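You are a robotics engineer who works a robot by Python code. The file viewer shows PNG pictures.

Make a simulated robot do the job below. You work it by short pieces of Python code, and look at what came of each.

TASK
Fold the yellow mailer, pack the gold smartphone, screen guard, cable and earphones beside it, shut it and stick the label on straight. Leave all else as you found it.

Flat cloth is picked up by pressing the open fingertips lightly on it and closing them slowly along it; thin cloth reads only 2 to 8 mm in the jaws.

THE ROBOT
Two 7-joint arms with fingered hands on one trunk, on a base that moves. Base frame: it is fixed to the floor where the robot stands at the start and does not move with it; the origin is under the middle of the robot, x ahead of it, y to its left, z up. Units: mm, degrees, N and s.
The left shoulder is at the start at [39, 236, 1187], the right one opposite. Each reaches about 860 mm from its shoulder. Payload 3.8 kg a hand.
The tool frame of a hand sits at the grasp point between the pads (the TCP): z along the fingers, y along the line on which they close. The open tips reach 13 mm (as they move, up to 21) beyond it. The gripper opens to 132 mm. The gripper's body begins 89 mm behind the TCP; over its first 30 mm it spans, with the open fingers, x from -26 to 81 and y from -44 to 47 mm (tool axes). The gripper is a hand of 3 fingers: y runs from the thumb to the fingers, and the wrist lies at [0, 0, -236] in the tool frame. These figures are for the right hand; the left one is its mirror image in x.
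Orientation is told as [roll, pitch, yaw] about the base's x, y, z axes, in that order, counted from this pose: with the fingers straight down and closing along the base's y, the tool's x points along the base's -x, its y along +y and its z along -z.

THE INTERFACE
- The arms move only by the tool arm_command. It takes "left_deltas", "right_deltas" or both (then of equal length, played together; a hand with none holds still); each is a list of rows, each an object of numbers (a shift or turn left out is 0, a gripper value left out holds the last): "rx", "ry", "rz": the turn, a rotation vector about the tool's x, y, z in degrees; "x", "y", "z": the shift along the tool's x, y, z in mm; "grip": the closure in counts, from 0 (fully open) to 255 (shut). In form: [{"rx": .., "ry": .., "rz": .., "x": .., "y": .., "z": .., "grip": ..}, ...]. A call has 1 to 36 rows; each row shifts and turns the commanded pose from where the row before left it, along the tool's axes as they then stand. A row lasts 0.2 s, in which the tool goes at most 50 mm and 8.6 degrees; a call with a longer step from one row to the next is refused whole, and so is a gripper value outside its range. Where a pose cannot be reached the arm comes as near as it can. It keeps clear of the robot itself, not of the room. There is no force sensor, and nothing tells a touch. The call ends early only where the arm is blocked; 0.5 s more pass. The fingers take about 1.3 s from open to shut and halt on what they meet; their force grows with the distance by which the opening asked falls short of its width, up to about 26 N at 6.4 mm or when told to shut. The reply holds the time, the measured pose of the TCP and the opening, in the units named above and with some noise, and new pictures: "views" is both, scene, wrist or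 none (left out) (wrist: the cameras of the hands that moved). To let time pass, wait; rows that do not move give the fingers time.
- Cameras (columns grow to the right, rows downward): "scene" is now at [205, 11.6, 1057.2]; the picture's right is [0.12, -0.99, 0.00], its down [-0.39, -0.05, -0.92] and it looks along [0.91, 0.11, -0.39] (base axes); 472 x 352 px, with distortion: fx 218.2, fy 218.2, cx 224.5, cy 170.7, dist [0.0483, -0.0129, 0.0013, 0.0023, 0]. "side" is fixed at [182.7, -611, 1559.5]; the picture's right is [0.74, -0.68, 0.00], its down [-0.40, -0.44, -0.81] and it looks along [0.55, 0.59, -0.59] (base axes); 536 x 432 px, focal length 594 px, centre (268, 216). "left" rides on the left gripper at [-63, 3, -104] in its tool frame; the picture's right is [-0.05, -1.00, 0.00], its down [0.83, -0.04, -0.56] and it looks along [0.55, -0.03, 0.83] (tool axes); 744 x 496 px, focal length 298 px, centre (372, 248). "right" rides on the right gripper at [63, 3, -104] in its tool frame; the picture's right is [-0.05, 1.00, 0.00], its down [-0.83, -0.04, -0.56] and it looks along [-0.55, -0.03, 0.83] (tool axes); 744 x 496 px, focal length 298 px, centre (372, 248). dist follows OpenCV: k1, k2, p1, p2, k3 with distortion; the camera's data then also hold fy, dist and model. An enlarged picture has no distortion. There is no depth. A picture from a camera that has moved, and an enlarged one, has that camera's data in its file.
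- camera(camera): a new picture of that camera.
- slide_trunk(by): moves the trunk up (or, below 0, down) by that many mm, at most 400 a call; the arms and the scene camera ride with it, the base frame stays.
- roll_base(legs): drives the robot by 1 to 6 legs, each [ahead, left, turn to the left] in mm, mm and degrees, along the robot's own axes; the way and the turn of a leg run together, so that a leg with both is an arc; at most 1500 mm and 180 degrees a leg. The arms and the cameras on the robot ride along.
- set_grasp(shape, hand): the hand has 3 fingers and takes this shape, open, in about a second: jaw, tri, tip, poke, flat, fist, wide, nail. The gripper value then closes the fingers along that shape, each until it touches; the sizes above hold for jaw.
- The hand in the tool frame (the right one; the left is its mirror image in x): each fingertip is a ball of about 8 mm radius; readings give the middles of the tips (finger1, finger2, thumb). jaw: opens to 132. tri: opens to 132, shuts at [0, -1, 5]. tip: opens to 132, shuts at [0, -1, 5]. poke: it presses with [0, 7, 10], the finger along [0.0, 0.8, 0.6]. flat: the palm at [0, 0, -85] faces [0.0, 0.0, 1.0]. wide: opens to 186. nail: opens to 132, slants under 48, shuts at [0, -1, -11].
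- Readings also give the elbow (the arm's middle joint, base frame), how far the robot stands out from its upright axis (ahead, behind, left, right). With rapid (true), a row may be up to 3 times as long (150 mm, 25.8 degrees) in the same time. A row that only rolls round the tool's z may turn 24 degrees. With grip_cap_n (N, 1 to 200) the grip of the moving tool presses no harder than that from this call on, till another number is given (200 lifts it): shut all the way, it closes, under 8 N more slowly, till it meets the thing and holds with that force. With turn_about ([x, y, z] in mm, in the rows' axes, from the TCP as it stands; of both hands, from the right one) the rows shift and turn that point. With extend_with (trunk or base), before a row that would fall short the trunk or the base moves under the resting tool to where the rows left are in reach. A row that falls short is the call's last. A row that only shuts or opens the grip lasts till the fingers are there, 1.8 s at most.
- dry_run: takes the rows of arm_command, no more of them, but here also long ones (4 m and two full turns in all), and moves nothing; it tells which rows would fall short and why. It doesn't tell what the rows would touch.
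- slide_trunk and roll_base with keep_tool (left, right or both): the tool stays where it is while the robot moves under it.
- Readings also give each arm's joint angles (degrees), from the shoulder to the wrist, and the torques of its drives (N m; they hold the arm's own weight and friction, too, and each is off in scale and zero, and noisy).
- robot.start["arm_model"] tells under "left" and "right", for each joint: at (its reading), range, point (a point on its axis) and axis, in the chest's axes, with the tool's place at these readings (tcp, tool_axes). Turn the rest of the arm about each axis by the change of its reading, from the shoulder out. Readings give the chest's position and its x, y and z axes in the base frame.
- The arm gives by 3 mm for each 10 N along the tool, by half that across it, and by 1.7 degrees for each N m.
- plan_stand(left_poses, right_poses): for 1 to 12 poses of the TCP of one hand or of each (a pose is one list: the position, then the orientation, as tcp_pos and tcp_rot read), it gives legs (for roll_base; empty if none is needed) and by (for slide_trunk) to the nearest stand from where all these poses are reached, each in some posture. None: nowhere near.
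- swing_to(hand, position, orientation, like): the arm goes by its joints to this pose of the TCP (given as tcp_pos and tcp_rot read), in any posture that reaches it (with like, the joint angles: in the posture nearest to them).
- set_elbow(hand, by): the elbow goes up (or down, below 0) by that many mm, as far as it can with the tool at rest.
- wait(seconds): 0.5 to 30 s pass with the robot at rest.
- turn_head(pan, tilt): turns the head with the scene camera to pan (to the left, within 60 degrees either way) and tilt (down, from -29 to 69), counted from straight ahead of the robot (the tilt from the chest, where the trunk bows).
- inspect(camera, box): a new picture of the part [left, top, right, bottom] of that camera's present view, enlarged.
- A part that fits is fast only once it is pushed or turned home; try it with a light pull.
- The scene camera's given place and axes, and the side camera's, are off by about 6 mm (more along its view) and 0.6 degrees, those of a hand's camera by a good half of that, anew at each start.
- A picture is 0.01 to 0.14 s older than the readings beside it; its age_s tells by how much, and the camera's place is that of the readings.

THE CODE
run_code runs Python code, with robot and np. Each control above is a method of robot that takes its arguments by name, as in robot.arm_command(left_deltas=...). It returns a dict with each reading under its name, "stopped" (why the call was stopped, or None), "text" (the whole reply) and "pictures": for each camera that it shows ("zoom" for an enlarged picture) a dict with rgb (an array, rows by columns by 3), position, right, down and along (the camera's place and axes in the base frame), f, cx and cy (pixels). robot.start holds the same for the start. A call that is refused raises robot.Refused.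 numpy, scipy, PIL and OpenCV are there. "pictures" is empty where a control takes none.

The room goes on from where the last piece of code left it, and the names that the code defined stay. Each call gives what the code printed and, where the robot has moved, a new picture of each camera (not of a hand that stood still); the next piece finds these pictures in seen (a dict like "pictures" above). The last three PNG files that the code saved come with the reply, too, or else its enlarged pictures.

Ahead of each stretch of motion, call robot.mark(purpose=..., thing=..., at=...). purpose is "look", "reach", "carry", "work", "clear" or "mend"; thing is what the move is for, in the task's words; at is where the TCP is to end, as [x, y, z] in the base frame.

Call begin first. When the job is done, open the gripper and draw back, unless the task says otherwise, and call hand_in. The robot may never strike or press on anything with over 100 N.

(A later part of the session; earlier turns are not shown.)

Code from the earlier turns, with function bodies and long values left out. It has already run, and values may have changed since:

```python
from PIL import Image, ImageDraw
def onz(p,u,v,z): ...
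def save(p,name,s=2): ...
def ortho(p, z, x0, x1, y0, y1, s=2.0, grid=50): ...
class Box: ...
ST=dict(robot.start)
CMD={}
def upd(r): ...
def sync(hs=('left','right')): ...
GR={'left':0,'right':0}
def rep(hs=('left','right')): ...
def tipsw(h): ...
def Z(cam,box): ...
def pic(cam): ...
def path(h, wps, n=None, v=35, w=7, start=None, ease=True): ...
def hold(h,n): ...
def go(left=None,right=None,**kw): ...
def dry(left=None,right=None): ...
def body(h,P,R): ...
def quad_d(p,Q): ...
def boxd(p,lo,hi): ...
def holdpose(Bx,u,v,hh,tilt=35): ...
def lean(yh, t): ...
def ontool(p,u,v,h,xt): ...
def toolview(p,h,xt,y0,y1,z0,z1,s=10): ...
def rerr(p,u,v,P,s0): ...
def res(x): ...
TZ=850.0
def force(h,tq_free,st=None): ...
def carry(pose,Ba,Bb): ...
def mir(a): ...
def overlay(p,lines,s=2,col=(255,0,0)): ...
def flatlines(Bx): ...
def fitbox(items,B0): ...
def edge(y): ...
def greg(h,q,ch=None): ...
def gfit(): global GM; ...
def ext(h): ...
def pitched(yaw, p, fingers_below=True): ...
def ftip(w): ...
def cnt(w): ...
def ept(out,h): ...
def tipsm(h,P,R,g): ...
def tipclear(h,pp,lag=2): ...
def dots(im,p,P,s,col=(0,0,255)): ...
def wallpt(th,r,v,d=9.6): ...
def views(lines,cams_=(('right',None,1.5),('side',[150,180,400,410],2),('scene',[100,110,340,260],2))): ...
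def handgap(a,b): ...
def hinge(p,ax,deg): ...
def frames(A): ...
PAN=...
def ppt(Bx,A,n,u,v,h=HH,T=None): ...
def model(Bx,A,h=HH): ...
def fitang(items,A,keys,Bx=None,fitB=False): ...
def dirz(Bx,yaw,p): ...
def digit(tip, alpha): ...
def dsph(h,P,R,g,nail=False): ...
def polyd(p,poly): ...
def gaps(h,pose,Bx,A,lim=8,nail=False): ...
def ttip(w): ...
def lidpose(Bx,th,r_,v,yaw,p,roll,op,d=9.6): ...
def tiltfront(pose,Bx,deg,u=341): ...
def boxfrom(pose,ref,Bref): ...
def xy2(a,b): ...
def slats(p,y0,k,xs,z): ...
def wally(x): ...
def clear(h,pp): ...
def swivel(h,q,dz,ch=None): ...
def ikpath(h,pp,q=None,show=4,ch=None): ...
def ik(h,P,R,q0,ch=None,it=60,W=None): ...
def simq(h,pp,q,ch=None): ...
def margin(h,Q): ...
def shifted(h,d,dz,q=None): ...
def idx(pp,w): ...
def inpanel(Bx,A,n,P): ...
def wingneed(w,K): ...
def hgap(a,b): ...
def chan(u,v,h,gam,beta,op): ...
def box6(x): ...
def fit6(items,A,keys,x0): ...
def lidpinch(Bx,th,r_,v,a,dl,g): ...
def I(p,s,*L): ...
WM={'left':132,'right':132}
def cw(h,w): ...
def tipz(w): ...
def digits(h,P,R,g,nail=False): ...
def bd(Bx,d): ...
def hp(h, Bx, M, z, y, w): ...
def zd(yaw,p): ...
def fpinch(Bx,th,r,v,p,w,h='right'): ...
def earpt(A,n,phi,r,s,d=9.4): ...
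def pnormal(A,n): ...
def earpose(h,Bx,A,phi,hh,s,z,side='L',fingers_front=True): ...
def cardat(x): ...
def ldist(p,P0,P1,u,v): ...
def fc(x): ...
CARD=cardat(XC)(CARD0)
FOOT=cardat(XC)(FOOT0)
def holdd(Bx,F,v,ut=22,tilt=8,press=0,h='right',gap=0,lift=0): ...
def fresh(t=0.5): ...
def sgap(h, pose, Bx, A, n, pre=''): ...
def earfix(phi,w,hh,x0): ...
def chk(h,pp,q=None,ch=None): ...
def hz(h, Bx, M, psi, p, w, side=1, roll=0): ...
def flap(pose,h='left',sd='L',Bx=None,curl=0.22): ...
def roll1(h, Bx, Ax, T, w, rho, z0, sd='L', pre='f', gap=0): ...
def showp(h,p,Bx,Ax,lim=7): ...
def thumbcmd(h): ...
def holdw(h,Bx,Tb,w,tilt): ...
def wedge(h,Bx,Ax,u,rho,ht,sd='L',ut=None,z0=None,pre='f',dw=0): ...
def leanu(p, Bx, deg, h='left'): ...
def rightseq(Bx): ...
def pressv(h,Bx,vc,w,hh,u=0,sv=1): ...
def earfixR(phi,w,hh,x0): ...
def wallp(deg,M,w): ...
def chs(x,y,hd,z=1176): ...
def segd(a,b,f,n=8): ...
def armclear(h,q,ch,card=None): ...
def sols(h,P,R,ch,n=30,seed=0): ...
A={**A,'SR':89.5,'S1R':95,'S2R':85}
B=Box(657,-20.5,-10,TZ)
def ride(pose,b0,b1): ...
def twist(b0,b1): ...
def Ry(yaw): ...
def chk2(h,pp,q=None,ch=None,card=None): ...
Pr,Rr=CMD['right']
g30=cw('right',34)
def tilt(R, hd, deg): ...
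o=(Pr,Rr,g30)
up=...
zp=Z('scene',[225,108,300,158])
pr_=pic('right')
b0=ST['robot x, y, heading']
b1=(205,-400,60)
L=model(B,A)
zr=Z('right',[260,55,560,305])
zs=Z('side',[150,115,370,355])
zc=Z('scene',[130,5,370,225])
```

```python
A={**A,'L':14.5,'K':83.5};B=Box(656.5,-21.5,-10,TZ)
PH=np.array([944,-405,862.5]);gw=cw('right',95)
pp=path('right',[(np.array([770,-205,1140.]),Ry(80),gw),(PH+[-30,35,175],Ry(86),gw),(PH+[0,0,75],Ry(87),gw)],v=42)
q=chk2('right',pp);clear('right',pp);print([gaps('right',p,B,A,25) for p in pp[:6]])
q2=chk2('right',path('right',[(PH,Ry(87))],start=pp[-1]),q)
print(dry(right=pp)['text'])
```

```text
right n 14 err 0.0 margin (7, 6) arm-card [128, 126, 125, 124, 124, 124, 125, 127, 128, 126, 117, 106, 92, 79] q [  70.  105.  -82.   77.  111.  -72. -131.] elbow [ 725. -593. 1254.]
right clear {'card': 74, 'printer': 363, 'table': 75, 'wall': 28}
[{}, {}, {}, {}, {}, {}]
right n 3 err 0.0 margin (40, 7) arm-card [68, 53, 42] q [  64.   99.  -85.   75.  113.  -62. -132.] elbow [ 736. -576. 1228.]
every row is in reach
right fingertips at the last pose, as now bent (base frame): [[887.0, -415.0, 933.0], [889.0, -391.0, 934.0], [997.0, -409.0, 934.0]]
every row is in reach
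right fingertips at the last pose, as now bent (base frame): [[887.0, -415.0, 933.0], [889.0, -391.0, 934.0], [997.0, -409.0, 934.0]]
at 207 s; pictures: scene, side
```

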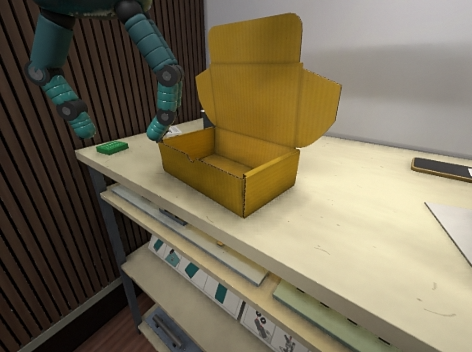

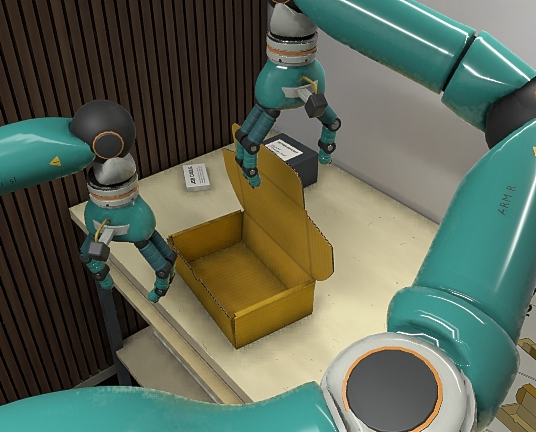

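```python
robot.mark(purpose='reach',thing='gold smartphone',at=[944,-405,862])
r=go(right=pp)
print(round(armclear('right',ST['right_joint angles'],None)),ST['chest position'])
pr_=pic('right');Image.fromarray(ortho(pr_,858.4,860,1040,-520,-290,4,20)).save('a.png')
```

```text
right tcp [ 941.7 -405.   937.3] rpy [0.1, 0.0, 86.9] err [-2.3  0.  -0.2] rot err [ 0.   0.1 -0.1] w 94.8
   tips [[12.3, 54.6, 5.7], [-11.8, 55.4, 4.9], [0.2, -57.0, 5.1]] q [64.2, 104.2, -75.1, 77.1, 110.6, -73.0, -130.2] elbow [726.3, -595.2, 1255.4] tq [7.55, 10.39, 6.3, -2.17, -0.11, -0.04, 0.13]
79 [200.3, -405.5, 1175.2]
at 211 s; pictures: scene, right, side, a.png
```

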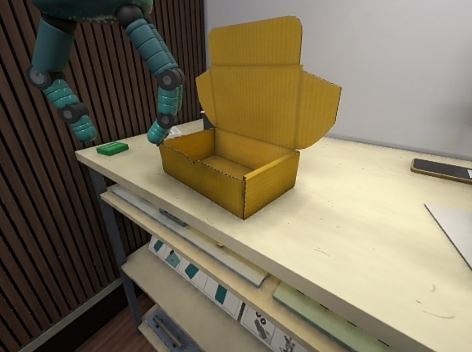

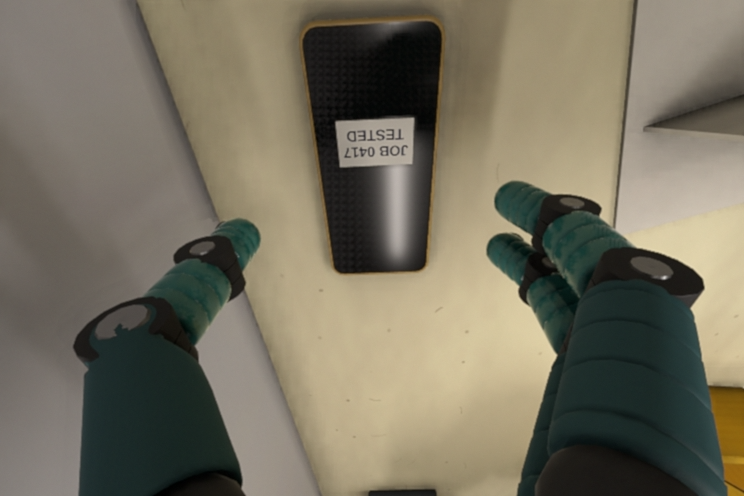

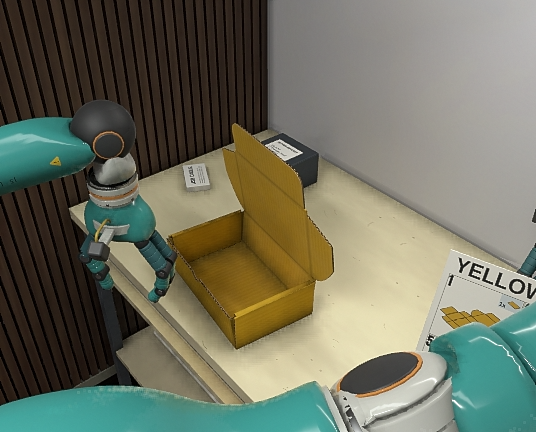

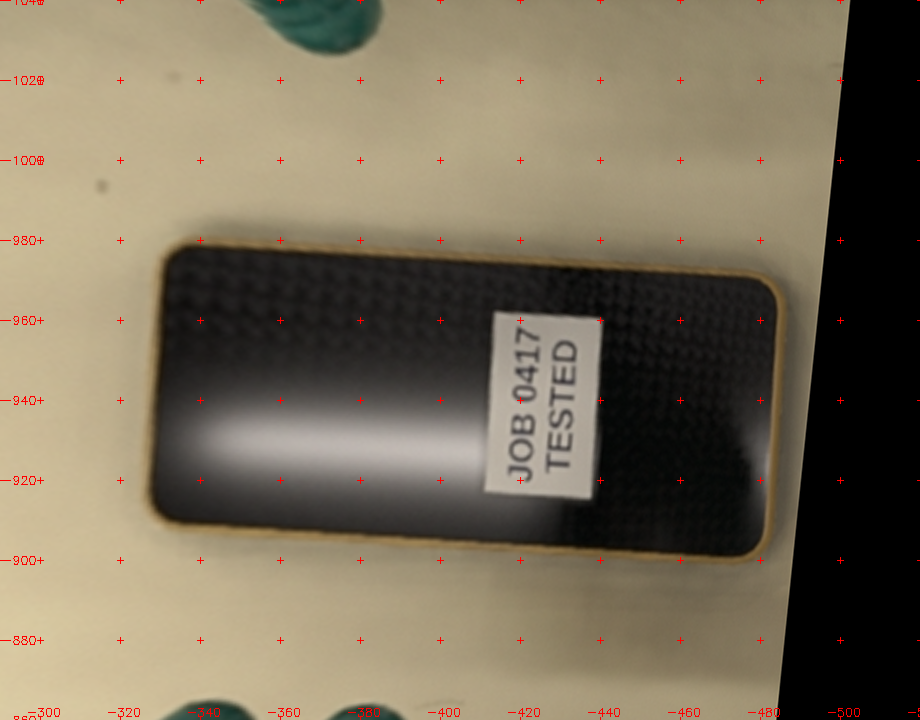

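```python
PH=np.array([940.5,-406,863.3]);g85=cw('right',86)
pp=path('right',[(PH+[0,0,25],Ry(86.8),g85),(PH,Ry(86.8),g85)],v=22)
r=go(right=pp);print(np.round(tipsw('right'),1),ext('right'),round(armclear('right',ST['right_joint angles'],None)))
r=go(right=[(PH,Ry(86.8),255)],grip_cap_n=20);print(np.round(tipsw('right'),1),ext('right'))
```

```text
right tcp [ 936.4 -406.2  865. ] rpy [0.0, 0.1, 86.6] err [-4.1 -0.2  1.7] rot err [-0.1  0.  -0.2] w 85.1
   tips [[11.8, 50.4, 6.2], [-12.6, 50.5, 6.1], [-0.1, -52.2, 4.8]] q [57.4, 99.6, -77.5, 76.5, 110.9, -63.0, -129.8] elbow [735.0, -581.7, 1224.7] tq [7.1, 12.48, 5.51, -2.09, -0.08, -0.02, 0.17]
[[ 885.4 -415.   858.8]
 [ 886.7 -390.6  858.9]
 [ 988.5 -409.2  860.2]] [ 0.   0.5 -0.6] 40
right tcp [ 936.4 -406.4  865.5] rpy [-0.1, 0.0, 86.6] err [-4.1 -0.4  2.2] rot err [-0.  -0.1 -0.2] w 67.4
   tips [[12.3, 37.6, 4.8], [-12.2, 37.9, 4.6], [-0.6, -47.0, 3.8]] q [57.4, 99.7, -77.5, 76.6, 110.8, -62.9, -129.6] elbow [734.7, -583.7, 1228.1] tq [7.41, 11.94, 5.42, -2.08, -0.04, -0.04, 0.19]
[[ 898.1 -416.4  860.6]
 [ 899.3 -392.   860.8]
 [ 983.4 -408.6  861.8]] [ 0.2  0.2 -0.2]
at 214 s; pictures: scene, right, side
```

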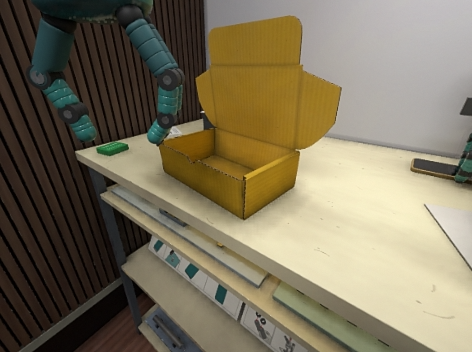

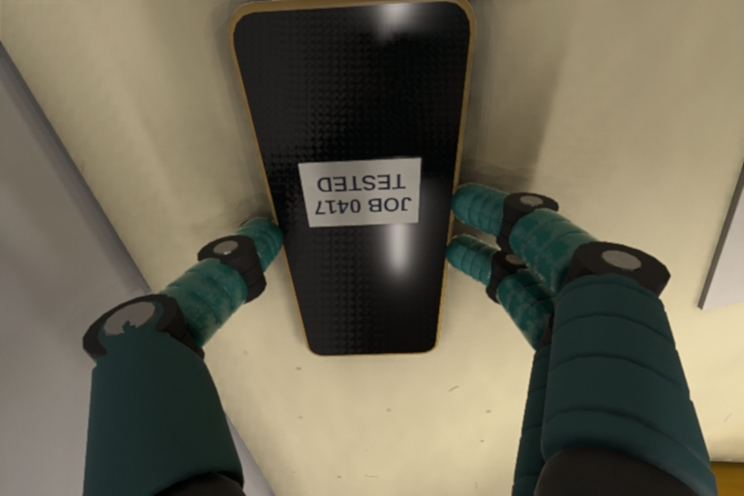

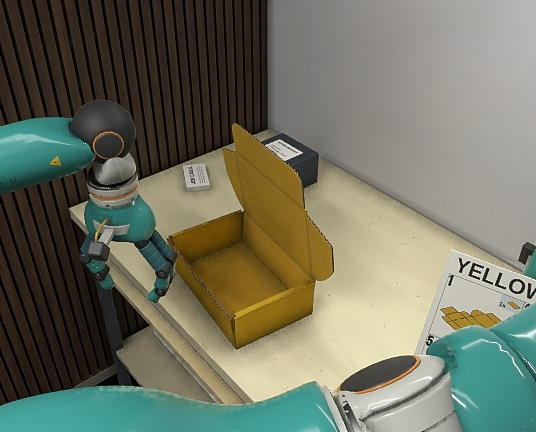

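```python
sync(('right',));P0_,R0_=CMD['right'];Pg=P0_+[3,0,-3.6];g80=cw('right',81)
robot.mark(purpose='reach',thing='gold smartphone',at=[float(x) for x in Pg])
r=go(right=[(P0_,R0_,g80),(Pg,R0_,g80),(Pg,R0_,255)],grip_cap_n=20);print(np.round(tipsw('right'),1),ext('right'))
```

```text
right tcp [ 939.5 -406.7  863.6] rpy [0.4, 0.2, 86.6] err [ 0.1 -0.3  1.7] rot err [-0.2  0.5 -0. ] w 74.2
   tips [[12.1, 43.6, 4.6], [-12.5, 42.8, 4.2], [-0.1, -49.0, 4.5]] q [57.3, 98.9, -77.4, 75.0, 111.5, -63.5, -130.7] elbow [732.9, -581.8, 1225.4] tq [6.4, 11.13, 4.69, -2.93, -0.49, 0.37, 0.17]
[[ 895.2 -416.2  859.3]
 [ 897.5 -391.7  859.7]
 [ 988.4 -409.5  858.8]] [-2.8  0.3  4. ]
at 217 s; pictures: scene, right, side
```

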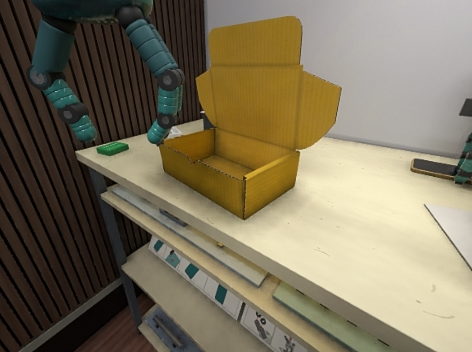

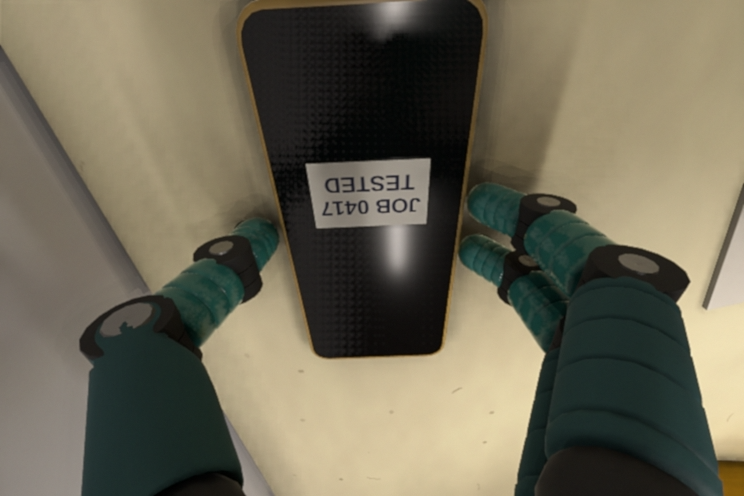

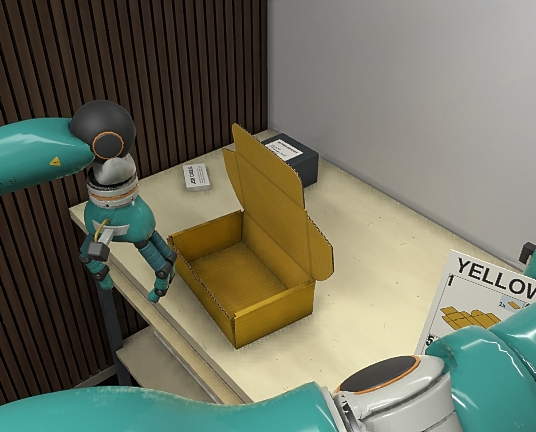

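```python
r=go(right=[(Pg+[0,0,0.8],R0_,255)]*2);print(np.round(tipsw('right'),1),ext('right'))
save(Z('right',[200,150,560,330]),'a.png',1.5)
```

```text
right tcp [ 940.  -406.7  863.5] rpy [0.4, 0.2, 86.6] err [ 0.6 -0.3  0.8] rot err [-0.2  0.5 -0. ] w 67.8
   tips [[12.4, 41.2, 6.0], [-12.9, 41.0, 4.4], [0.7, -45.5, 3.4]] q [57.3, 98.9, -77.4, 75.0, 111.4, -63.4, -130.6] elbow [732.9, -581.8, 1225.4] tq [6.46, 11.22, 4.73, -2.4, -0.33, 0.24, 0.13]
[[ 898.1 -416.7  857.8]
 [ 899.8 -391.4  859.3]
 [ 985.4 -410.1  859.8]] [-1.7  0.3  3.4]
at 217 s; pictures: scene, right, side, a.png
```

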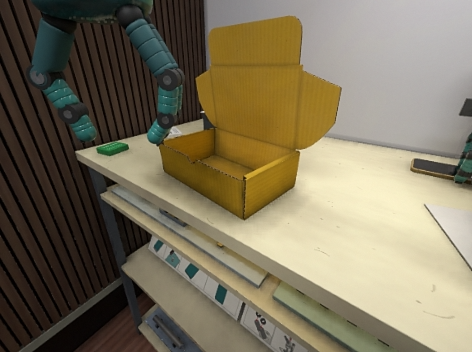

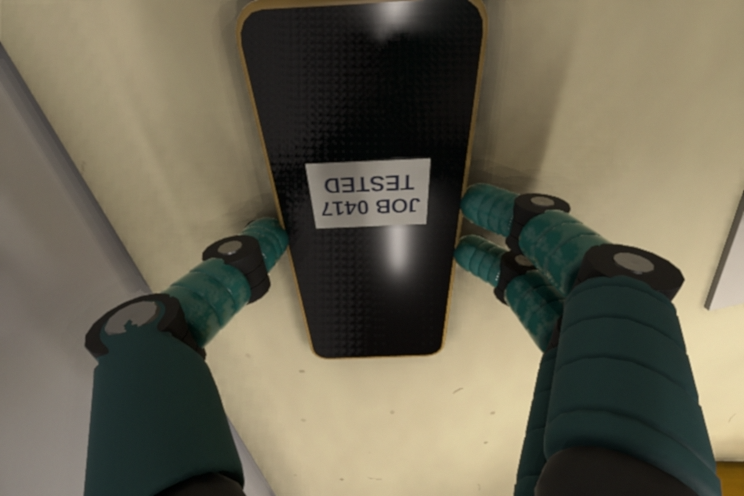

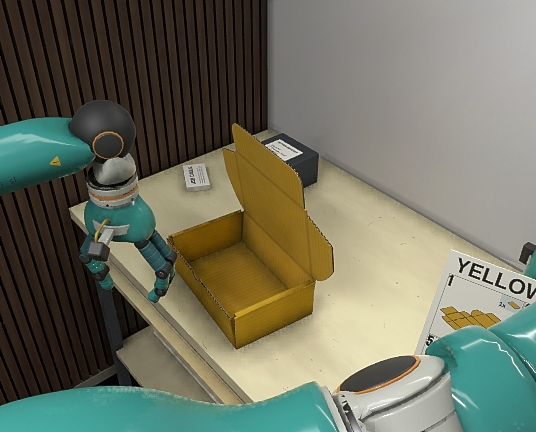

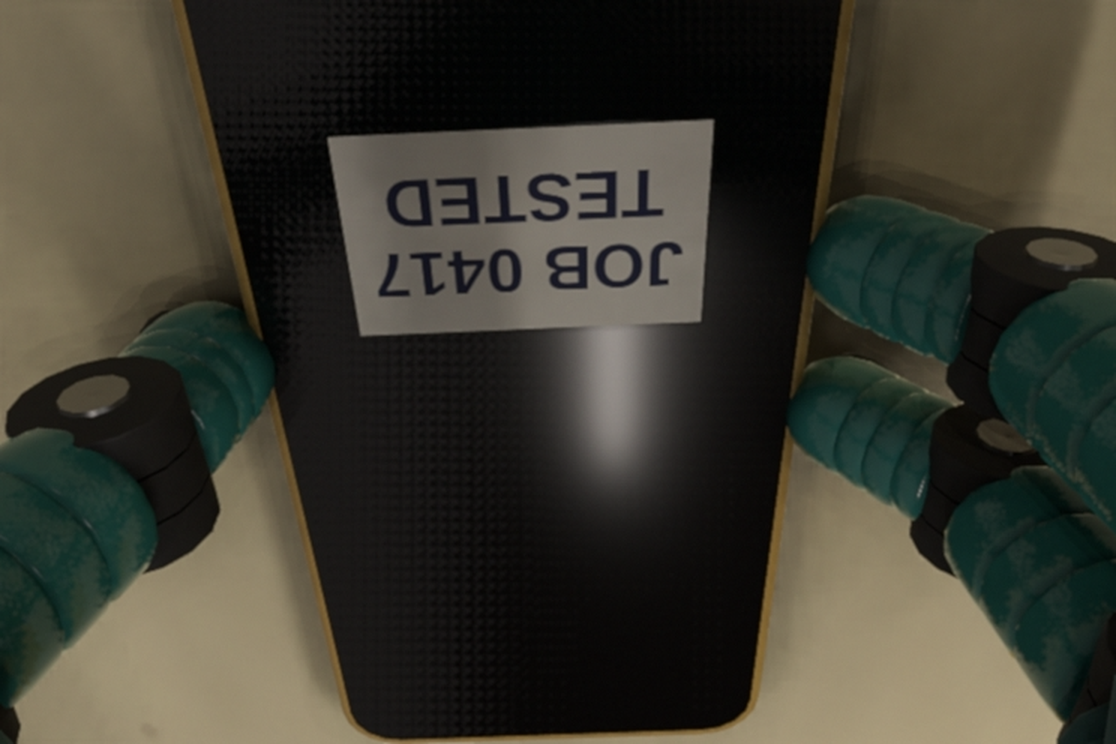

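```python
robot.mark(purpose='carry',thing='gold smartphone',at=[656,-21,866])
r=go(right=path('right',[(Pg+[0,0,28],R0_,255)],n=4));print(np.round(tipsw('right'),1),ext('right'))
g70=cw('right',70);s=(*CMD['right'],g70)
Rb=Ry(B.yaw+90)
W=[(np.array([900,-345,990.]),Ry(86)),(np.array([790,-262,1075.]),Ry(84)),(np.array([680,-215,1078.]),Ry(82)),(B.w([-38,-95,190]),Rb),(B.w([-24,-10,130]),Rb),(B.w([-12,0,85]),Rb)]
pp=path('right',W,v=32,start=s);q=chk2('right',pp);clear('right',pp)
def objgap(pose,half,off,Bx,A):
    T=frames(A);o={}
    P,R=pose[:2];pts=[P+R@(np.array(off)+[a*half[0],b*half[1],c*half[2]]) for a in np.linspace(-1,1,9) for b in(-1,0,1) for c in(-1,1)]
    for n,pl in PAN.items():
        Ti=np.linalg.inv(T[n]);o[n]=min(polyd((Ti@np.r_[Bx.b(c),1])[:3],pl) for c in pts)
    o['card']=min(quad_d(c,CARD) for c in pts);k=min(o,key=o.get);return k,round(o[k])
for p in pp: print(np.round(B.b(p[0])),gaps('right',p,B,A,25),objgap(p,(79,36.5,4.2),(0,-2,9),B,A),hgap((*CMD['left'],GR['left']),p))
```

```text
right tcp [ 941.7 -406.2  889.7] rpy [0.0, 0.0, 86.6] err [ 2.3  0.2 -0.2] rot err [ 0.   0.1 -0. ] w 67.3
   tips [[12.7, 39.4, 4.9], [-12.1, 39.7, 4.2], [0.7, -45.5, 3.4]] q [58.8, 101.1, -75.8, 76.4, 110.8, -66.5, -130.0] elbow [729.7, -586.8, 1235.0] tq [8.24, 12.52, 6.16, -2.67, -0.01, -0.13, 0.17]
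[[ 901.6 -416.5  884.8]
 [ 902.8 -391.8  885.5]
 [ 987.1 -409.6  886.3]] [ 0.2  0.4 -2.9]
right n 25 err 0.0 margin (16, 6) arm-card [61, 70, 80, 89, 98, 105, 113, 117, 117, 116, 115, 113, 112, 109, 104, 98, 91, 84, 77, 69, 62, 56, 50, 43, 34] q [ 88.  51. -70.  79.  89. -88. -64.] elbow [ 701. -313. 1181.]
right clear {'card': 60, 'printer': 212, 'table': 45, 'wall': 39}
[ 340. -321.   58.] {} ('card', 210) 475
[ 333. -312.   76.] {} ('card', 199) 462
[ 324. -302.   96.] {} ('card', 186) 446
[ 313. -291.  116.] {} ('card', 171) 429
[ 300. -280.  135.] {} ('card', 156) 412
[ 285. -268.  153.] {} ('card', 139) 392
[ 266. -256.  174.] {} ('card', 118) 370
[ 243. -243.  194.] {} ('card', 94) 346
[ 217. -231.  211.] {} ('card', 69) 320
[ 190. -220.  222.] {} ('card', 46) 293
[ 162. -210.  226.] {} ('card', 28) 264
[ 129. -204.  227.] {} ('WR', 34) 232
[  95. -198.  228.] {} ('L', 18) 200
[  64. -190.  228.] {} ('L', 10) 170
[  37. -176.  226.] {} ('T', 13) 140
[   9. -156.  220.] {'WR': (23, 'th tip')} ('T', 10) 106
[ -15. -134.  209.] {} ('T', 35) 72
[ -32. -111.  198.] {'T': (17, 'th mid')} ('WR', 53) 46
[-39. -88. 186.] {'T': (23, 'th mid')} ('L', 61) 36
[-38. -61. 173.] {'T': (24, 'th mid')} ('L', 62) 35
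[-34. -36. 158.] {'L': (22, 'th mid'), 'T': (22, 'th mid')} ('L', 60) 47
[-28. -17. 142.] {'L': (18, 'th mid'), 'T': (21, 'th mid')} ('L', 57) 63
[-22.  -8. 125.] {'L': (15, 'th mid')} ('F', 46) 74
[-17.  -3. 105.] {'L': (13, 'th mid'), 'T': (22, 'body')} ('F', 33) 84
[-12.  -0.  85.] {'F': (15, 'f2 tip'), 'L': (10, 'th mid'), 'T': (19, 'body')} ('F', 30) 92
at 219 s; pictures: scene, right, side
```

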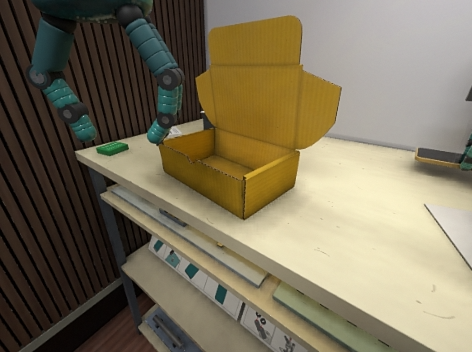

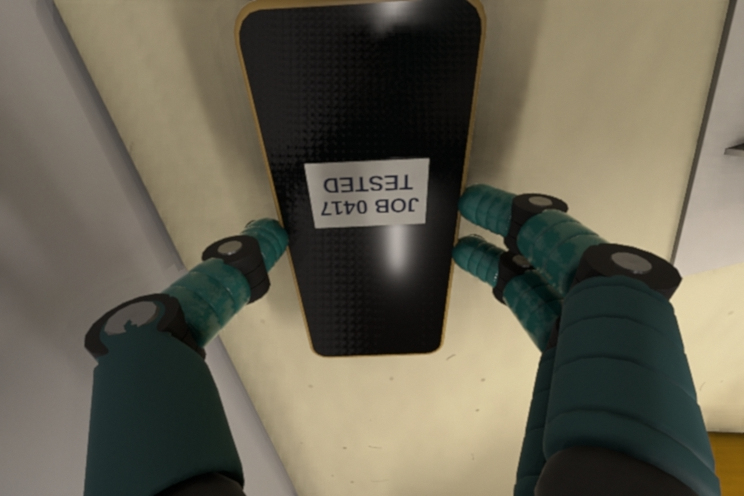

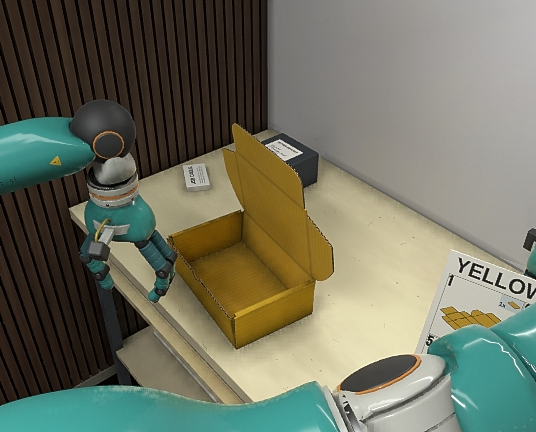

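```python
W=[(np.array([895,-345,1010.]),Ry(86)),(np.array([790,-268,1125.]),Ry(84)),(np.array([675,-222,1135.]),Ry(82)),(B.w([-38,-100,222]),Rb),(B.w([-27,-14,145]),Rb),(B.w([-13,0,88]),Rb)]
pp=path('right',W,v=34,start=s);q=chk2('right',pp);clear('right',pp)
for p in pp: print(np.round(B.b(p[0])),gaps('right',p,B,A,25),objgap(p,(79,36.5,4.2),(0,-2,9),B,A),hgap((*CMD['left'],GR['left']),p))
dn=path('right',[(B.w([-3,0,50]),Rb),(B.w([-1,0,16]),Rb)],v=20,start=pp[-1])
for dz in (0,30,60,90):
    q1=swivel('right',q,dz);print(dz,np.round(q1));chk2('right',dn,q1)
for p in dn: print(np.round(B.b(p[0])),gaps('right',p,B,A,15))
```

```text
right n 26 err 0.0 margin (8, 6) arm-card [62, 72, 82, 93, 103, 112, 121, 123, 123, 124, 124, 124, 124, 123, 121, 116, 109, 101, 93, 83, 74, 66, 59, 51, 43, 34] q [ 87.  51. -70.  79.  89. -89. -63.] elbow [ 701. -313. 1180.]
right clear {'card': 62, 'printer': 213, 'table': 46, 'wall': 40}
[ 340. -322.   58.] {} ('card', 209) 475
[ 333. -314.   79.] {} ('card', 197) 462
[ 324. -305.  100.] {} ('card', 183) 447
[ 313. -295.  122.] {} ('card', 167) 431
[ 301. -285.  144.] {} ('card', 150) 414
[ 287. -274.  166.] {} ('card', 132) 397
[ 270. -263.  191.] {} ('card', 111) 379
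[ 251. -252.  218.] {} ('card', 86) 360
[ 228. -241.  243.] {} ('card', 63) 339
[ 204. -230.  263.] {} ('card', 43) 317
[ 177. -221.  274.] {} ('card', 25) 293
[ 146. -213.  279.] {} ('card', 24) 265
[ 109. -208.  282.] {} ('card', 32) 232
[  74. -202.  285.] {} ('T', 34) 199
[  46. -190.  285.] {} ('T', 20) 169
[  19. -173.  276.] {} ('T', 3) 136
[  -6. -151.  261.] {} ('T', 20) 102
[ -26. -127.  243.] {} ('T', 41) 71
[ -37. -103.  224.] {'T': (21, 'th mid')} ('T', 55) 50
[-39. -79. 207.] {'T': (21, 'th mid')} ('T', 59) 41
[-37. -54. 189.] {'T': (21, 'th mid')} ('L', 60) 40
[-33. -31. 170.] {'L': (24, 'th mid'), 'T': (20, 'th mid')} ('L', 58) 50
[-28. -16. 150.] {'L': (18, 'th mid'), 'T': (18, 'th mid')} ('L', 56) 63
[-23.  -8. 130.] {'L': (15, 'th mid'), 'T': (23, 'th prox')} ('F', 50) 73
[-18.  -3. 109.] {'L': (13, 'th mid'), 'T': (23, 'body')} ('F', 35) 82
[-13.   0.  88.] {'F': (16, 'f2 tip'), 'L': (11, 'th mid'), 'T': (20, 'body')} ('F', 29) 91
0 [ 87.  51. -70.  79.  89. -89. -63.]
right n 5 err 0.0 margin (27, 6) arm-card [29, 22, 15, 10, 6] q [ 82.  49. -72.  76.  85. -82. -66.] elbow [ 699. -314. 1145.]
30 [ 94.  52. -81.  80.  96. -83. -64.]
right n 5 err 0.0 margin (33, 6) arm-card [55, 48, 41, 34, 30] q [ 88.  50. -83.  76.  92. -76. -66.] elbow [ 698. -309. 1172.]
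60 [101.  53. -93.  80. 103. -76. -65.]
right n 5 err 0.0 margin (39, 6) arm-card [86, 78, 71, 64, 59] q [ 94.  50. -95.  76. 100. -70. -67.] elbow [ 693. -301. 1201.]
90 [ 108.   52. -106.   79.  112.  -69.  -67.]
right n 5 err 0.0 margin (39, 3) arm-card [118, 111, 104, 97, 92] q [ 101.   49. -107.   76.  109.  -63.  -68.] elbow [ 682. -290. 1230.]
[-9.  0. 76.] {'F': (14, 'f2 dist'), 'L': (9, 'th mid')}
[-5.  0. 61.] {'F': (11, 'f2 dist'), 'L': (7, 'th mid'), 'T': (13, 'body')}
[-2. -0. 44.] {'F': (9, 'f1 mid'), 'K': (15, 'th mid'), 'L': (7, 'th mid'), 'T': (5, 'body')}
[-1. -0. 28.] {'base': (13, 'f1 tip'), 'F': (7, 'f2 mid'), 'K': (11, 'th mid'), 'L': (8, 'th mid'), 'T': (3, 'body')}
[-1.  0. 16.] {'base': (1, 'f1 tip'), 'F': (5, 'f1 mid'), 'K': (8, 'th mid'), 'L': (9, 'th mid'), 'T': (4, 'body'), 'table': (4, 'f1 tip')}
at 219 s; pictures: none, as the robot has not moved
```

```python
W=[(np.array([895,-345,1010.]),Ry(86)),(np.array([790,-265,1135.]),Ry(84)),(B.w([60,-205,292]),Ry(82)),(B.w([-18,-175,278]),Ry(81)),(B.w([-38,-90,215]),Rb),(B.w([-27,-14,145]),Rb),(B.w([-14,0,95]),Rb)]
pp=path('right',W,v=34,start=s);q=chk2('right',pp)
og=[objgap(p,(79,36.5,4.2),(0,-2,9),B,A) for p in pp];print(og);hg=min(hgap((*CMD['left'],GR['left']),p) for p in pp);print(hg,[gaps('right',p,B,A,12) for p in pp])
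if min(g for _,g in og)>=20 and hg>25:
    r=go(right=[(p[0],p[1],255) for p in pp]);print(round(armclear('right',ST['right_joint angles'],None)))
    V=views(model(B,A),(('right',None,1.5),('scene',[130,5,370,225],2)))
```

```text
right n 27 err 0.0 margin (7, 6) arm-card [62, 71, 82, 92, 103, 111, 121, 122, 123, 123, 124, 125, 126, 126, 125, 123, 119, 114, 105, 95, 85, 75, 67, 61, 54, 46, 37] q [ 88.  51. -70.  80.  90. -90. -63.] elbow [ 701. -312. 1184.]
[('card', 209), ('card', 197), ('card', 183), ('card', 168), ('card', 151), ('card', 133), ('card', 112), ('card', 89), ('card', 67), ('card', 50), ('card', 36), ('card', 28), ('card', 33), ('card', 37), ('T', 35), ('T', 24), ('T', 29), ('T', 35), ('T', 43), ('T', 52), ('T', 58), ('L', 60), ('L', 59), ('L', 57), ('L', 54), ('F', 39), ('F', 30)]
38 [{}, {}, {}, {}, {}, {}, {}, {}, {}, {}, {}, {}, {}, {}, {}, {}, {}, {}, {}, {}, {}, {}, {}, {}, {}, {}, {'L': (11, 'th mid')}]
right tcp [645.4 -19.8 943.9] rpy [0.0, 0.2, 80.1] err [ 2.7 -0.7 -1.1] rot err [-0.2  0.   0.1] w 0.1
   tips [[11.9, 2.3, 4.1], [-12.1, 3.1, 3.5], [0.3, -1.2, 1.5]] q [88.8, 51.3, -71.3, 79.0, 90.7, -88.6, -63.8] elbow [699.5, -312.2, 1188.2] tq [15.84, 5.43, 6.78, -0.13, -0.08, 0.0, 0.19]
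41
at 225 s; pictures: scene, right, side, a.png, b.png
```

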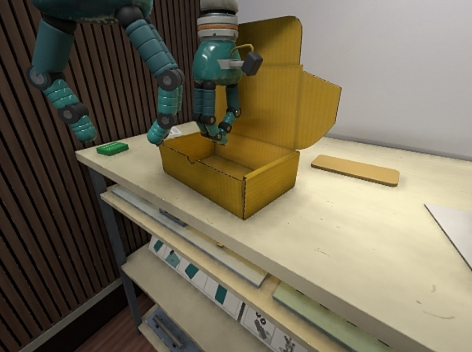

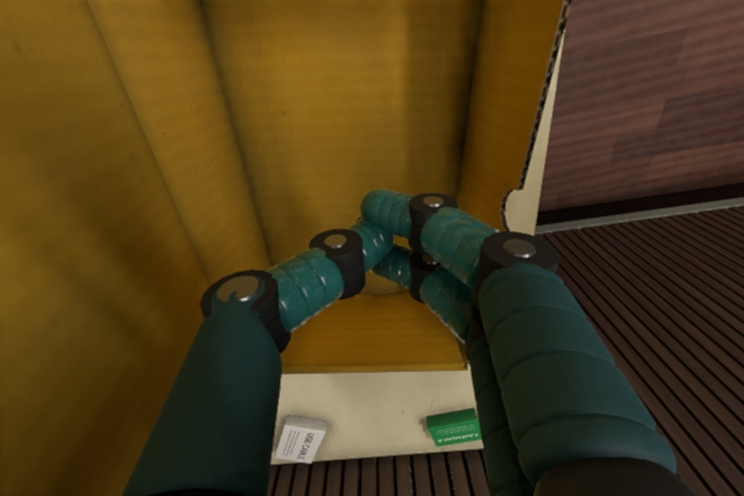

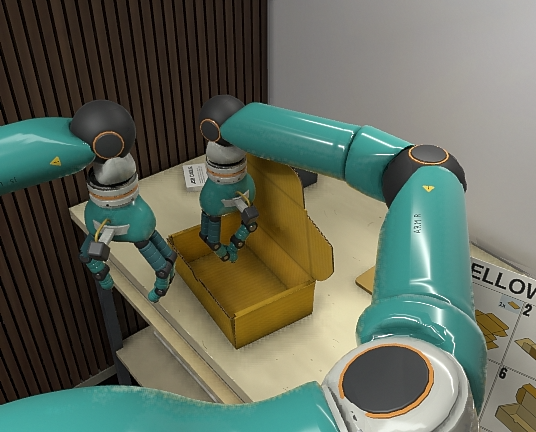

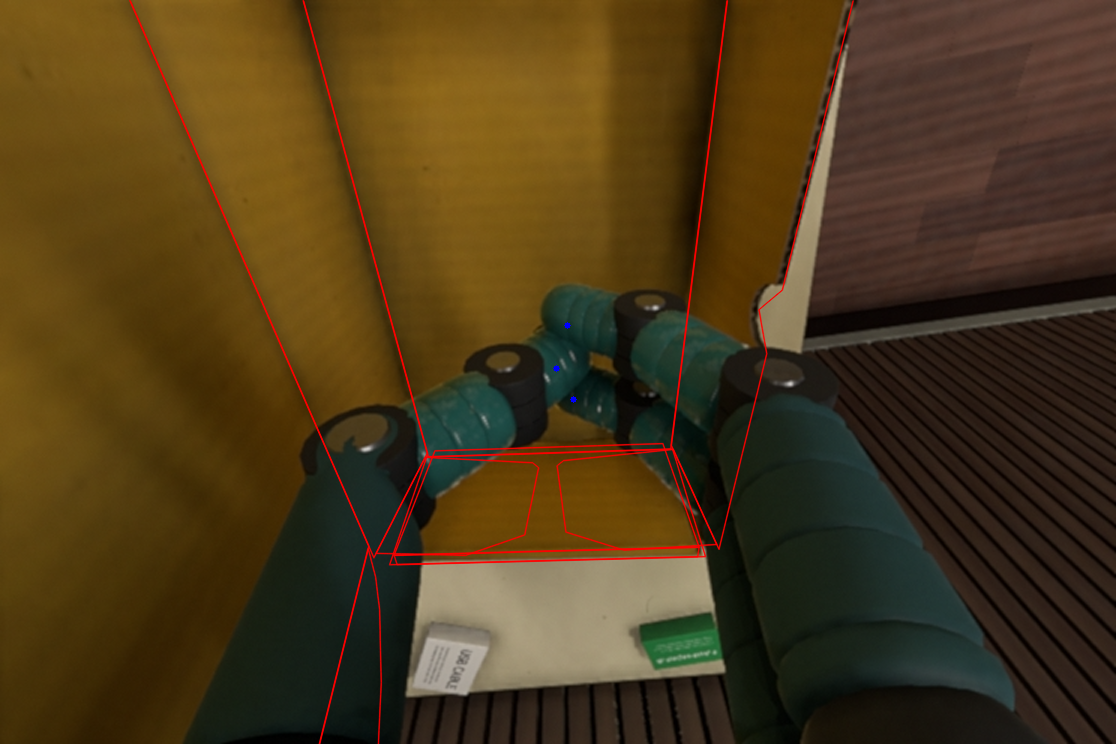

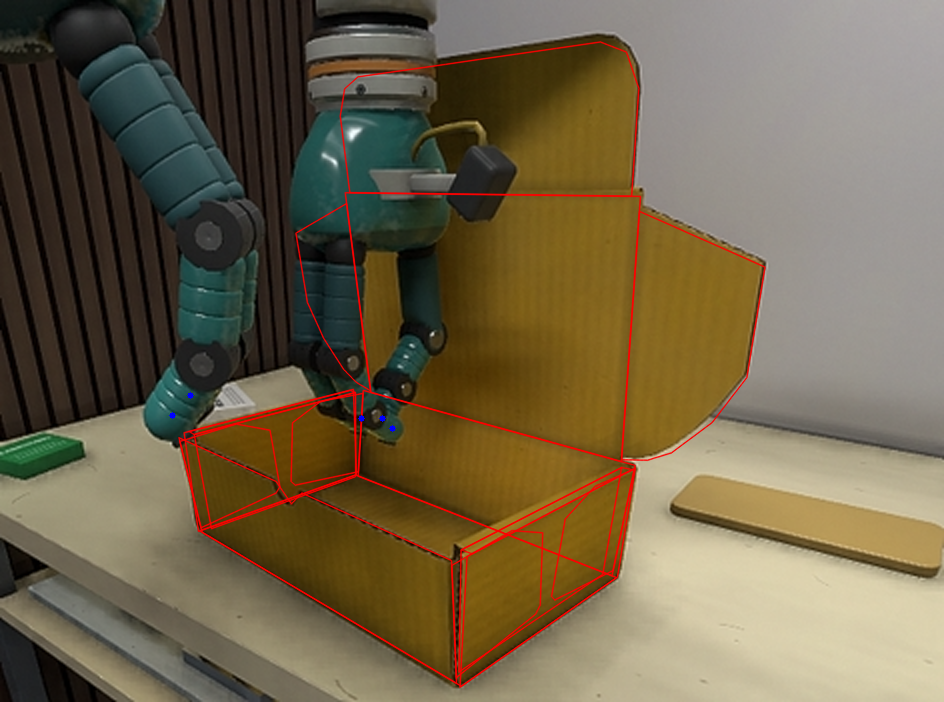

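```python
zp=Z('scene',[300,135,410,205]);save(zp,'a.png',2)
Image.fromarray(ortho(zp,858.4,700,920,-360,-130,4,20)).save('b.png')
ps=pic('side');Image.fromarray(overlay(ps,[list(CARD)+[CARD[0]],list(FOOT)],2)).save('c.png')
```

```text
at 225 s; pictures: a.png, b.png, c.png
```

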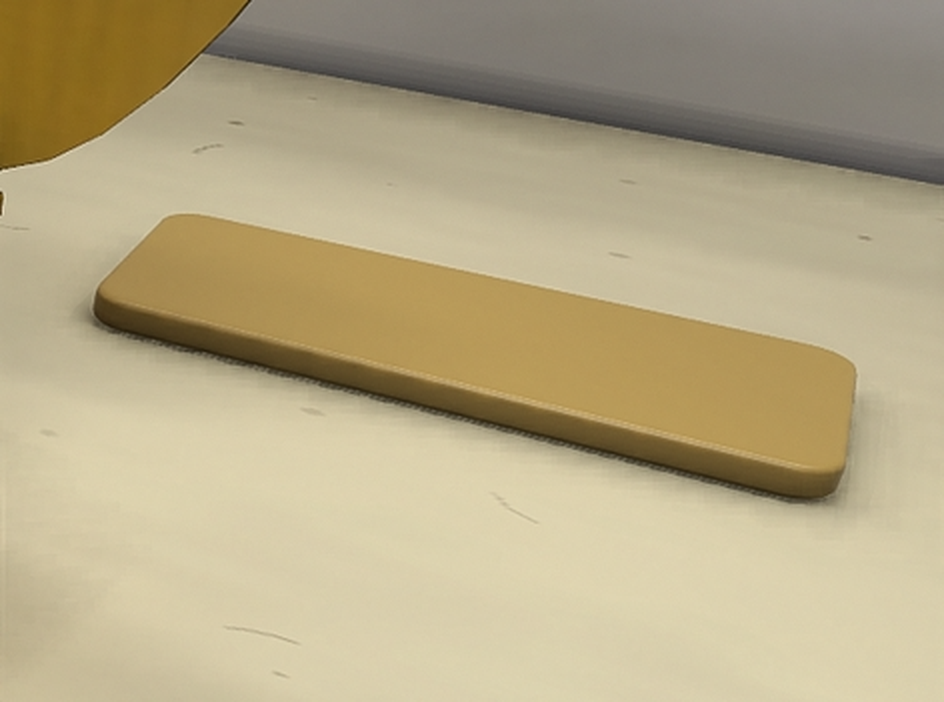

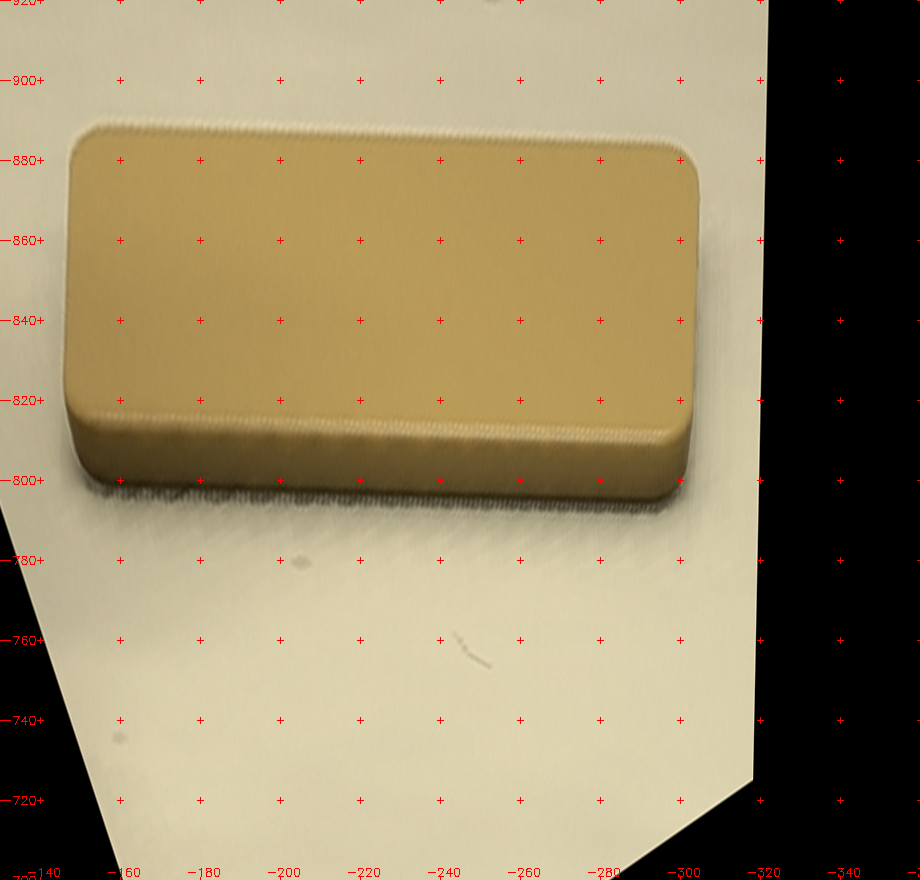

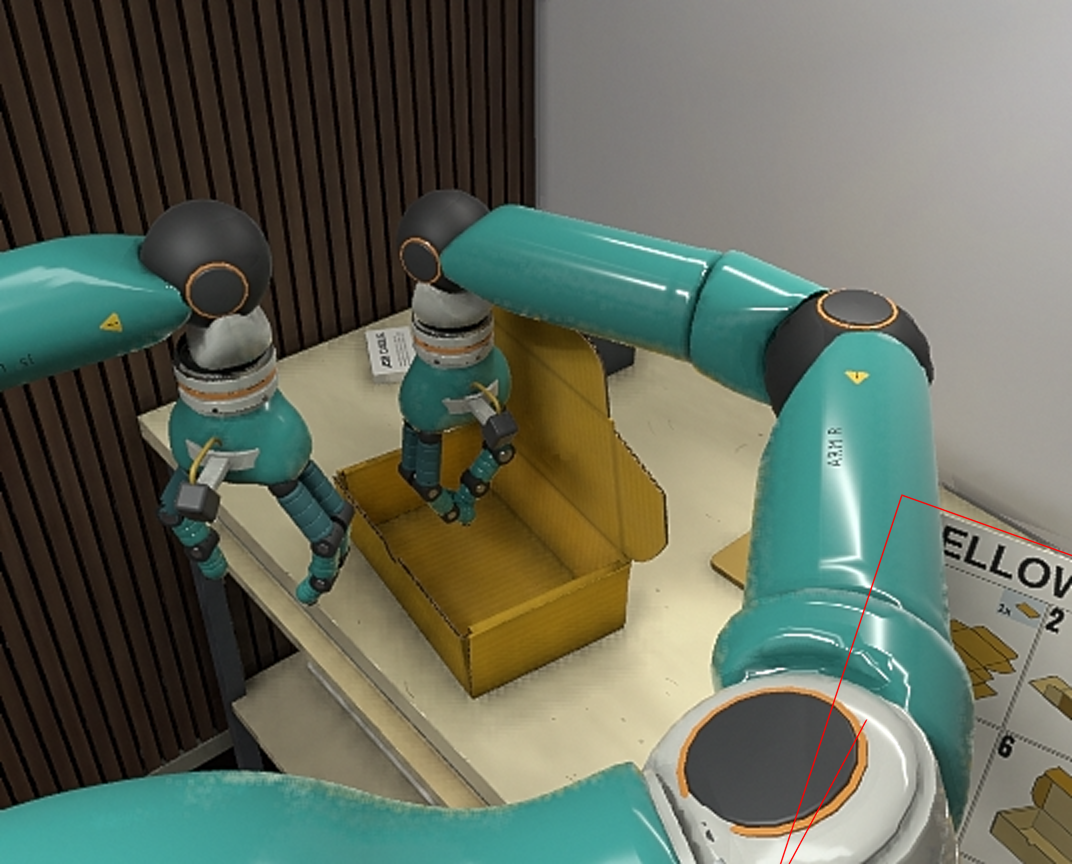

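```python
sync(('right',));PHc=np.array([849,-225.5,863.]);ya=88.3
G1=PHc+Ry(ya)@np.array([35,0,0]);print(G1)
gw=cw('right',92)
go1=path('right',[(B.w([-22,-25,160]),Ry(80),cw('right',40)),(B.w([-22,-125,240]),Ry(81),cw('right',70)),(B.w([45,-185,262]),Ry(83),gw),(np.array([800,-245,1075.]),Ry(86),gw),(G1+[0,0,110],Ry(ya),gw),(G1+[0,0,50],Ry(ya),gw)],v=42)
print([gaps('right',p,B,A,18) for p in go1]);clear('right',go1)
dn=path('right',[(G1,Ry(ya))],start=go1[-1]);g70=cw('right',70)
E1=np.array([499,-268,863.])
sl=path('right',[(np.array([830,-263,863.]),Ry(50),g70),(np.array([785,-266,863.]),Ry(10),g70),(np.array([700,-268,863.]),Ry(-3),g70),(E1,Ry(-3),g70)],v=24,start=(G1,Ry(ya),g70))
print([gaps('right',p,B,A,25) for p in sl if len(gaps('right',p,B,A,25))>1]);clear('right',sl)
for dz in (0,60,100,140):
    q=swivel('right',ST['right_joint angles'],dz);print(dz,np.round(q))
    q=chk2('right',go1,q);q=chk2('right',dn,q);q=chk2('right',sl,q)
```

```text
[ 847.96168146 -260.4845951   863.        ]
[{}, {}, {'T': (14, 'th mid')}, {'T': (11, 'th mid')}, {'T': (8, 'th mid')}, {}, {}, {}, {}, {}, {}, {}, {}, {}, {}, {}, {}]
right clear {'card': 85, 'printer': 236, 'table': 50, 'wall': 132}
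[{'WR': (25, 'body'), 'table': (0, 'f1 tip')}]
right clear {'card': 33, 'printer': 322, 'table': 0, 'wall': 135}
0 [ 89.  51. -71.  79.  91. -89. -64.]
right n 17 err 0.0 margin (12, 6) arm-card [50, 61, 71, 83, 95, 104, 111, 117, 118, 115, 111, 107, 100, 90, 77, 63, 48] q [  68.   91.  -69.   90.   98.  -76. -103.] elbow [ 747. -533. 1217.]
right n 2 err 0.0 margin (41, 6) arm-card [35, 22] q [  64.   88.  -71.   88.   96.  -70. -103.] elbow [ 749. -525. 1197.]
right n 27 err 20.1 margin (3, 4) arm-card [22, 22, 21, 21, 20, 20, 19, 19, 18, 16, 13, 10, 6, -3, -14, -18, -13, -2, 10, 20, 25, 26, 21, 13, -50, -51, -53] q [  38.   53.  -37.  141.   67. -112.   53.] elbow [ 700. -471. 1003.]
60 [103.  53. -95.  79. 105. -76. -66.]
right n 17 err 0.0 margin (21, 6) arm-card [112, 123, 133, 145, 156, 163, 165, 162, 158, 153, 147, 143, 134, 115, 97, 81, 66] q [  93.   92. -101.   90.  105.  -67. -105.] elbow [ 742. -519. 1257.]
right n 2 err 0.0 margin (43, 3) arm-card [53, 42] q [  88.   88. -103.   89.  105.  -61. -105.] elbow [ 746. -504. 1239.]
right n 27 err 10.8 margin (3, 3) arm-card [41, 41, 40, 39, 38, 37, 36, 34, 32, 30, 25, 20, 14, 6, -2, -4, 0, 9, 21, 34, 43, 50, 58, 60, 121, 144, 160] q [ 129.   49. -144.  141.   73.  -32.   81.] elbow [ 643. -308. 1357.]
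100 [ 112.   51. -112.   79.  117.  -67.  -69.]
right n 17 err 0.0 margin (24, 3) arm-card [151, 163, 175, 186, 195, 199, 199, 194, 186, 178, 171, 164, 146, 125, 106, 90, 75] q [ 109.   89. -123.   90.  111.  -61. -107.] elbow [ 736. -504. 1282.]
right n 2 err 0.0 margin (23, 3) arm-card [62, 49] q [ 102.   86. -124.   88.  112.  -54. -107.] elbow [ 742. -485. 1265.]
right n 27 err 12.2 margin (3, 3) arm-card [49, 49, 48, 48, 47, 46, 44, 41, 38, 35, 31, 26, 21, 15, 8, 7, 14, 24, 36, 48, 62, 74, 83, 93, 133, 144, 160] q [ 129.   49. -144.  141.   73.  -32.   81.] elbow [ 643. -308. 1357.]
140 [ 123.   45. -131.   79.  134.  -57.  -77.]
right n 17 err 0.1 margin (3, 3) arm-card [196, 199, 199, 199, 199, 199, 199, 199, 199, 199, 188, 176, 157, 134, 113, 95, 80] q [ 122.   84. -143.   89.  120.  -54. -111.] elbow [ 727. -481. 1311.]
right n 2 err 0.0 margin (4, 3) arm-card [68, 57] q [ 114.   81. -142.   88.  122.  -47. -112.] elbow [ 734. -460. 1290.]
right n 27 err 12.2 margin (3, 3) arm-card [57, 56, 55, 53, 51, 49, 47, 45, 42, 38, 34, 30, 25, 19, 10, 9, 16, 28, 40, 53, 66, 80, 90, 100, 133, 144, 160] q [ 129.   49. -144.  141.   73.  -32.   81.] elbow [ 643. -308. 1357.]
at 225 s; pictures: none, as the robot has not moved
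```

```python
robot.mark(purpose='mend',thing='gold smartphone',at=[849,-226,863])
upd(robot.set_elbow(hand='right',by=70));print(ST['right_elbow'],ST['right_joint angles'])
go1=path('right',[(B.w([-28,-25,160]),Ry(80),cw('right',20)),(B.w([-32,-125,240]),Ry(81),cw('right',50)),(B.w([45,-190,262]),Ry(83),gw),(np.array([805,-240,1070.]),Ry(86),gw),(PHc+[0,0,100],Ry(ya),cw('right',120))],v=42)
print([gaps('right',p,B,A,16) for p in go1],min(hgap((*CMD['left'],GR['left']),p) for p in go1));q=chk2('right',go1)
r=go(right=go1)
upd(robot.set_grasp(shape='nail',hand='right'));WM['right']=132;GR['right']=0;rep(('right',))
r=go(right=path('right',[(PHc+[0,0,55],Ry(ya),cw('right',82))],n=4))
pr_=pic('right');Image.fromarray(ortho(pr_,858.4,780,920,-330,-120,4,20)).save('a.png');save(Z('scene',[300,60,440,200]),'b.png',2)
```

```text
[687.6, -302.8, 1260.5] [105.7, 52.7, -100.0, 79.5, 108.3, -72.7, -66.2]
[{}, {}, {}, {}, {}, {}, {}, {}, {}, {}, {}, {}, {}, {}, {}, {}] 53
right n 16 err 0.0 margin (22, 6) arm-card [123, 135, 146, 158, 170, 176, 177, 172, 167, 161, 155, 150, 144, 132, 116, 100] q [ 102.   88. -105.   85.  109.  -74. -105.] elbow [ 739. -493. 1274.]
right tcp [ 849.4 -224.5  962.1] rpy [0.1, -0.3, 88.0] err [ 0.4  1.  -0.9] rot err [ 0.3  0.1 -0.3] w 117.5
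   tips [[11.4, 67.7, 5.3], [-12.6, 67.9, 4.8], [0.6, -68.7, 4.1]] q [99.1, 87.2, -101.8, 84.7, 108.1, -73.7, -104.7] elbow [740.4, -495.9, 1270.3] tq [12.13, 3.44, 6.32, -1.78, -0.1, 0.02, 0.18]
right tcp [ 849.1 -224.6  962.6] rpy [0.1, -0.4, 88.0] err [ 0.1  0.9 -0.4] rot err [ 0.4  0.1 -0.3] w 130.1
   tips [[11.7, 73.4, 4.9], [-12.1, 74.3, 5.6], [-0.1, -75.3, 4.2]] q [99.1, 87.3, -101.8, 84.9, 108.1, -73.7, -104.6] elbow [740.4, -495.9, 1270.3] tq [11.6, 3.43, 6.39, -2.27, 0.01, -0.1, 0.15]
right tcp [ 848.2 -226.   917.6] rpy [0.0, -0.2, 88.3] err [-0.8 -0.5 -0.4] rot err [ 0.2 -0.  -0. ] w 90.2
   tips [[11.8, 50.6, 5.1], [-12.3, 50.2, 5.4], [-0.8, -52.7, 3.7]] q [96.2, 87.4, -101.9, 86.5, 106.6, -68.8, -103.9] elbow [744.1, -488.1, 1253.7] tq [11.07, 3.39, 5.96, -2.55, 0.05, 0.01, 0.17]
at 232 s; pictures: scene, right, side, a.png, b.png
```

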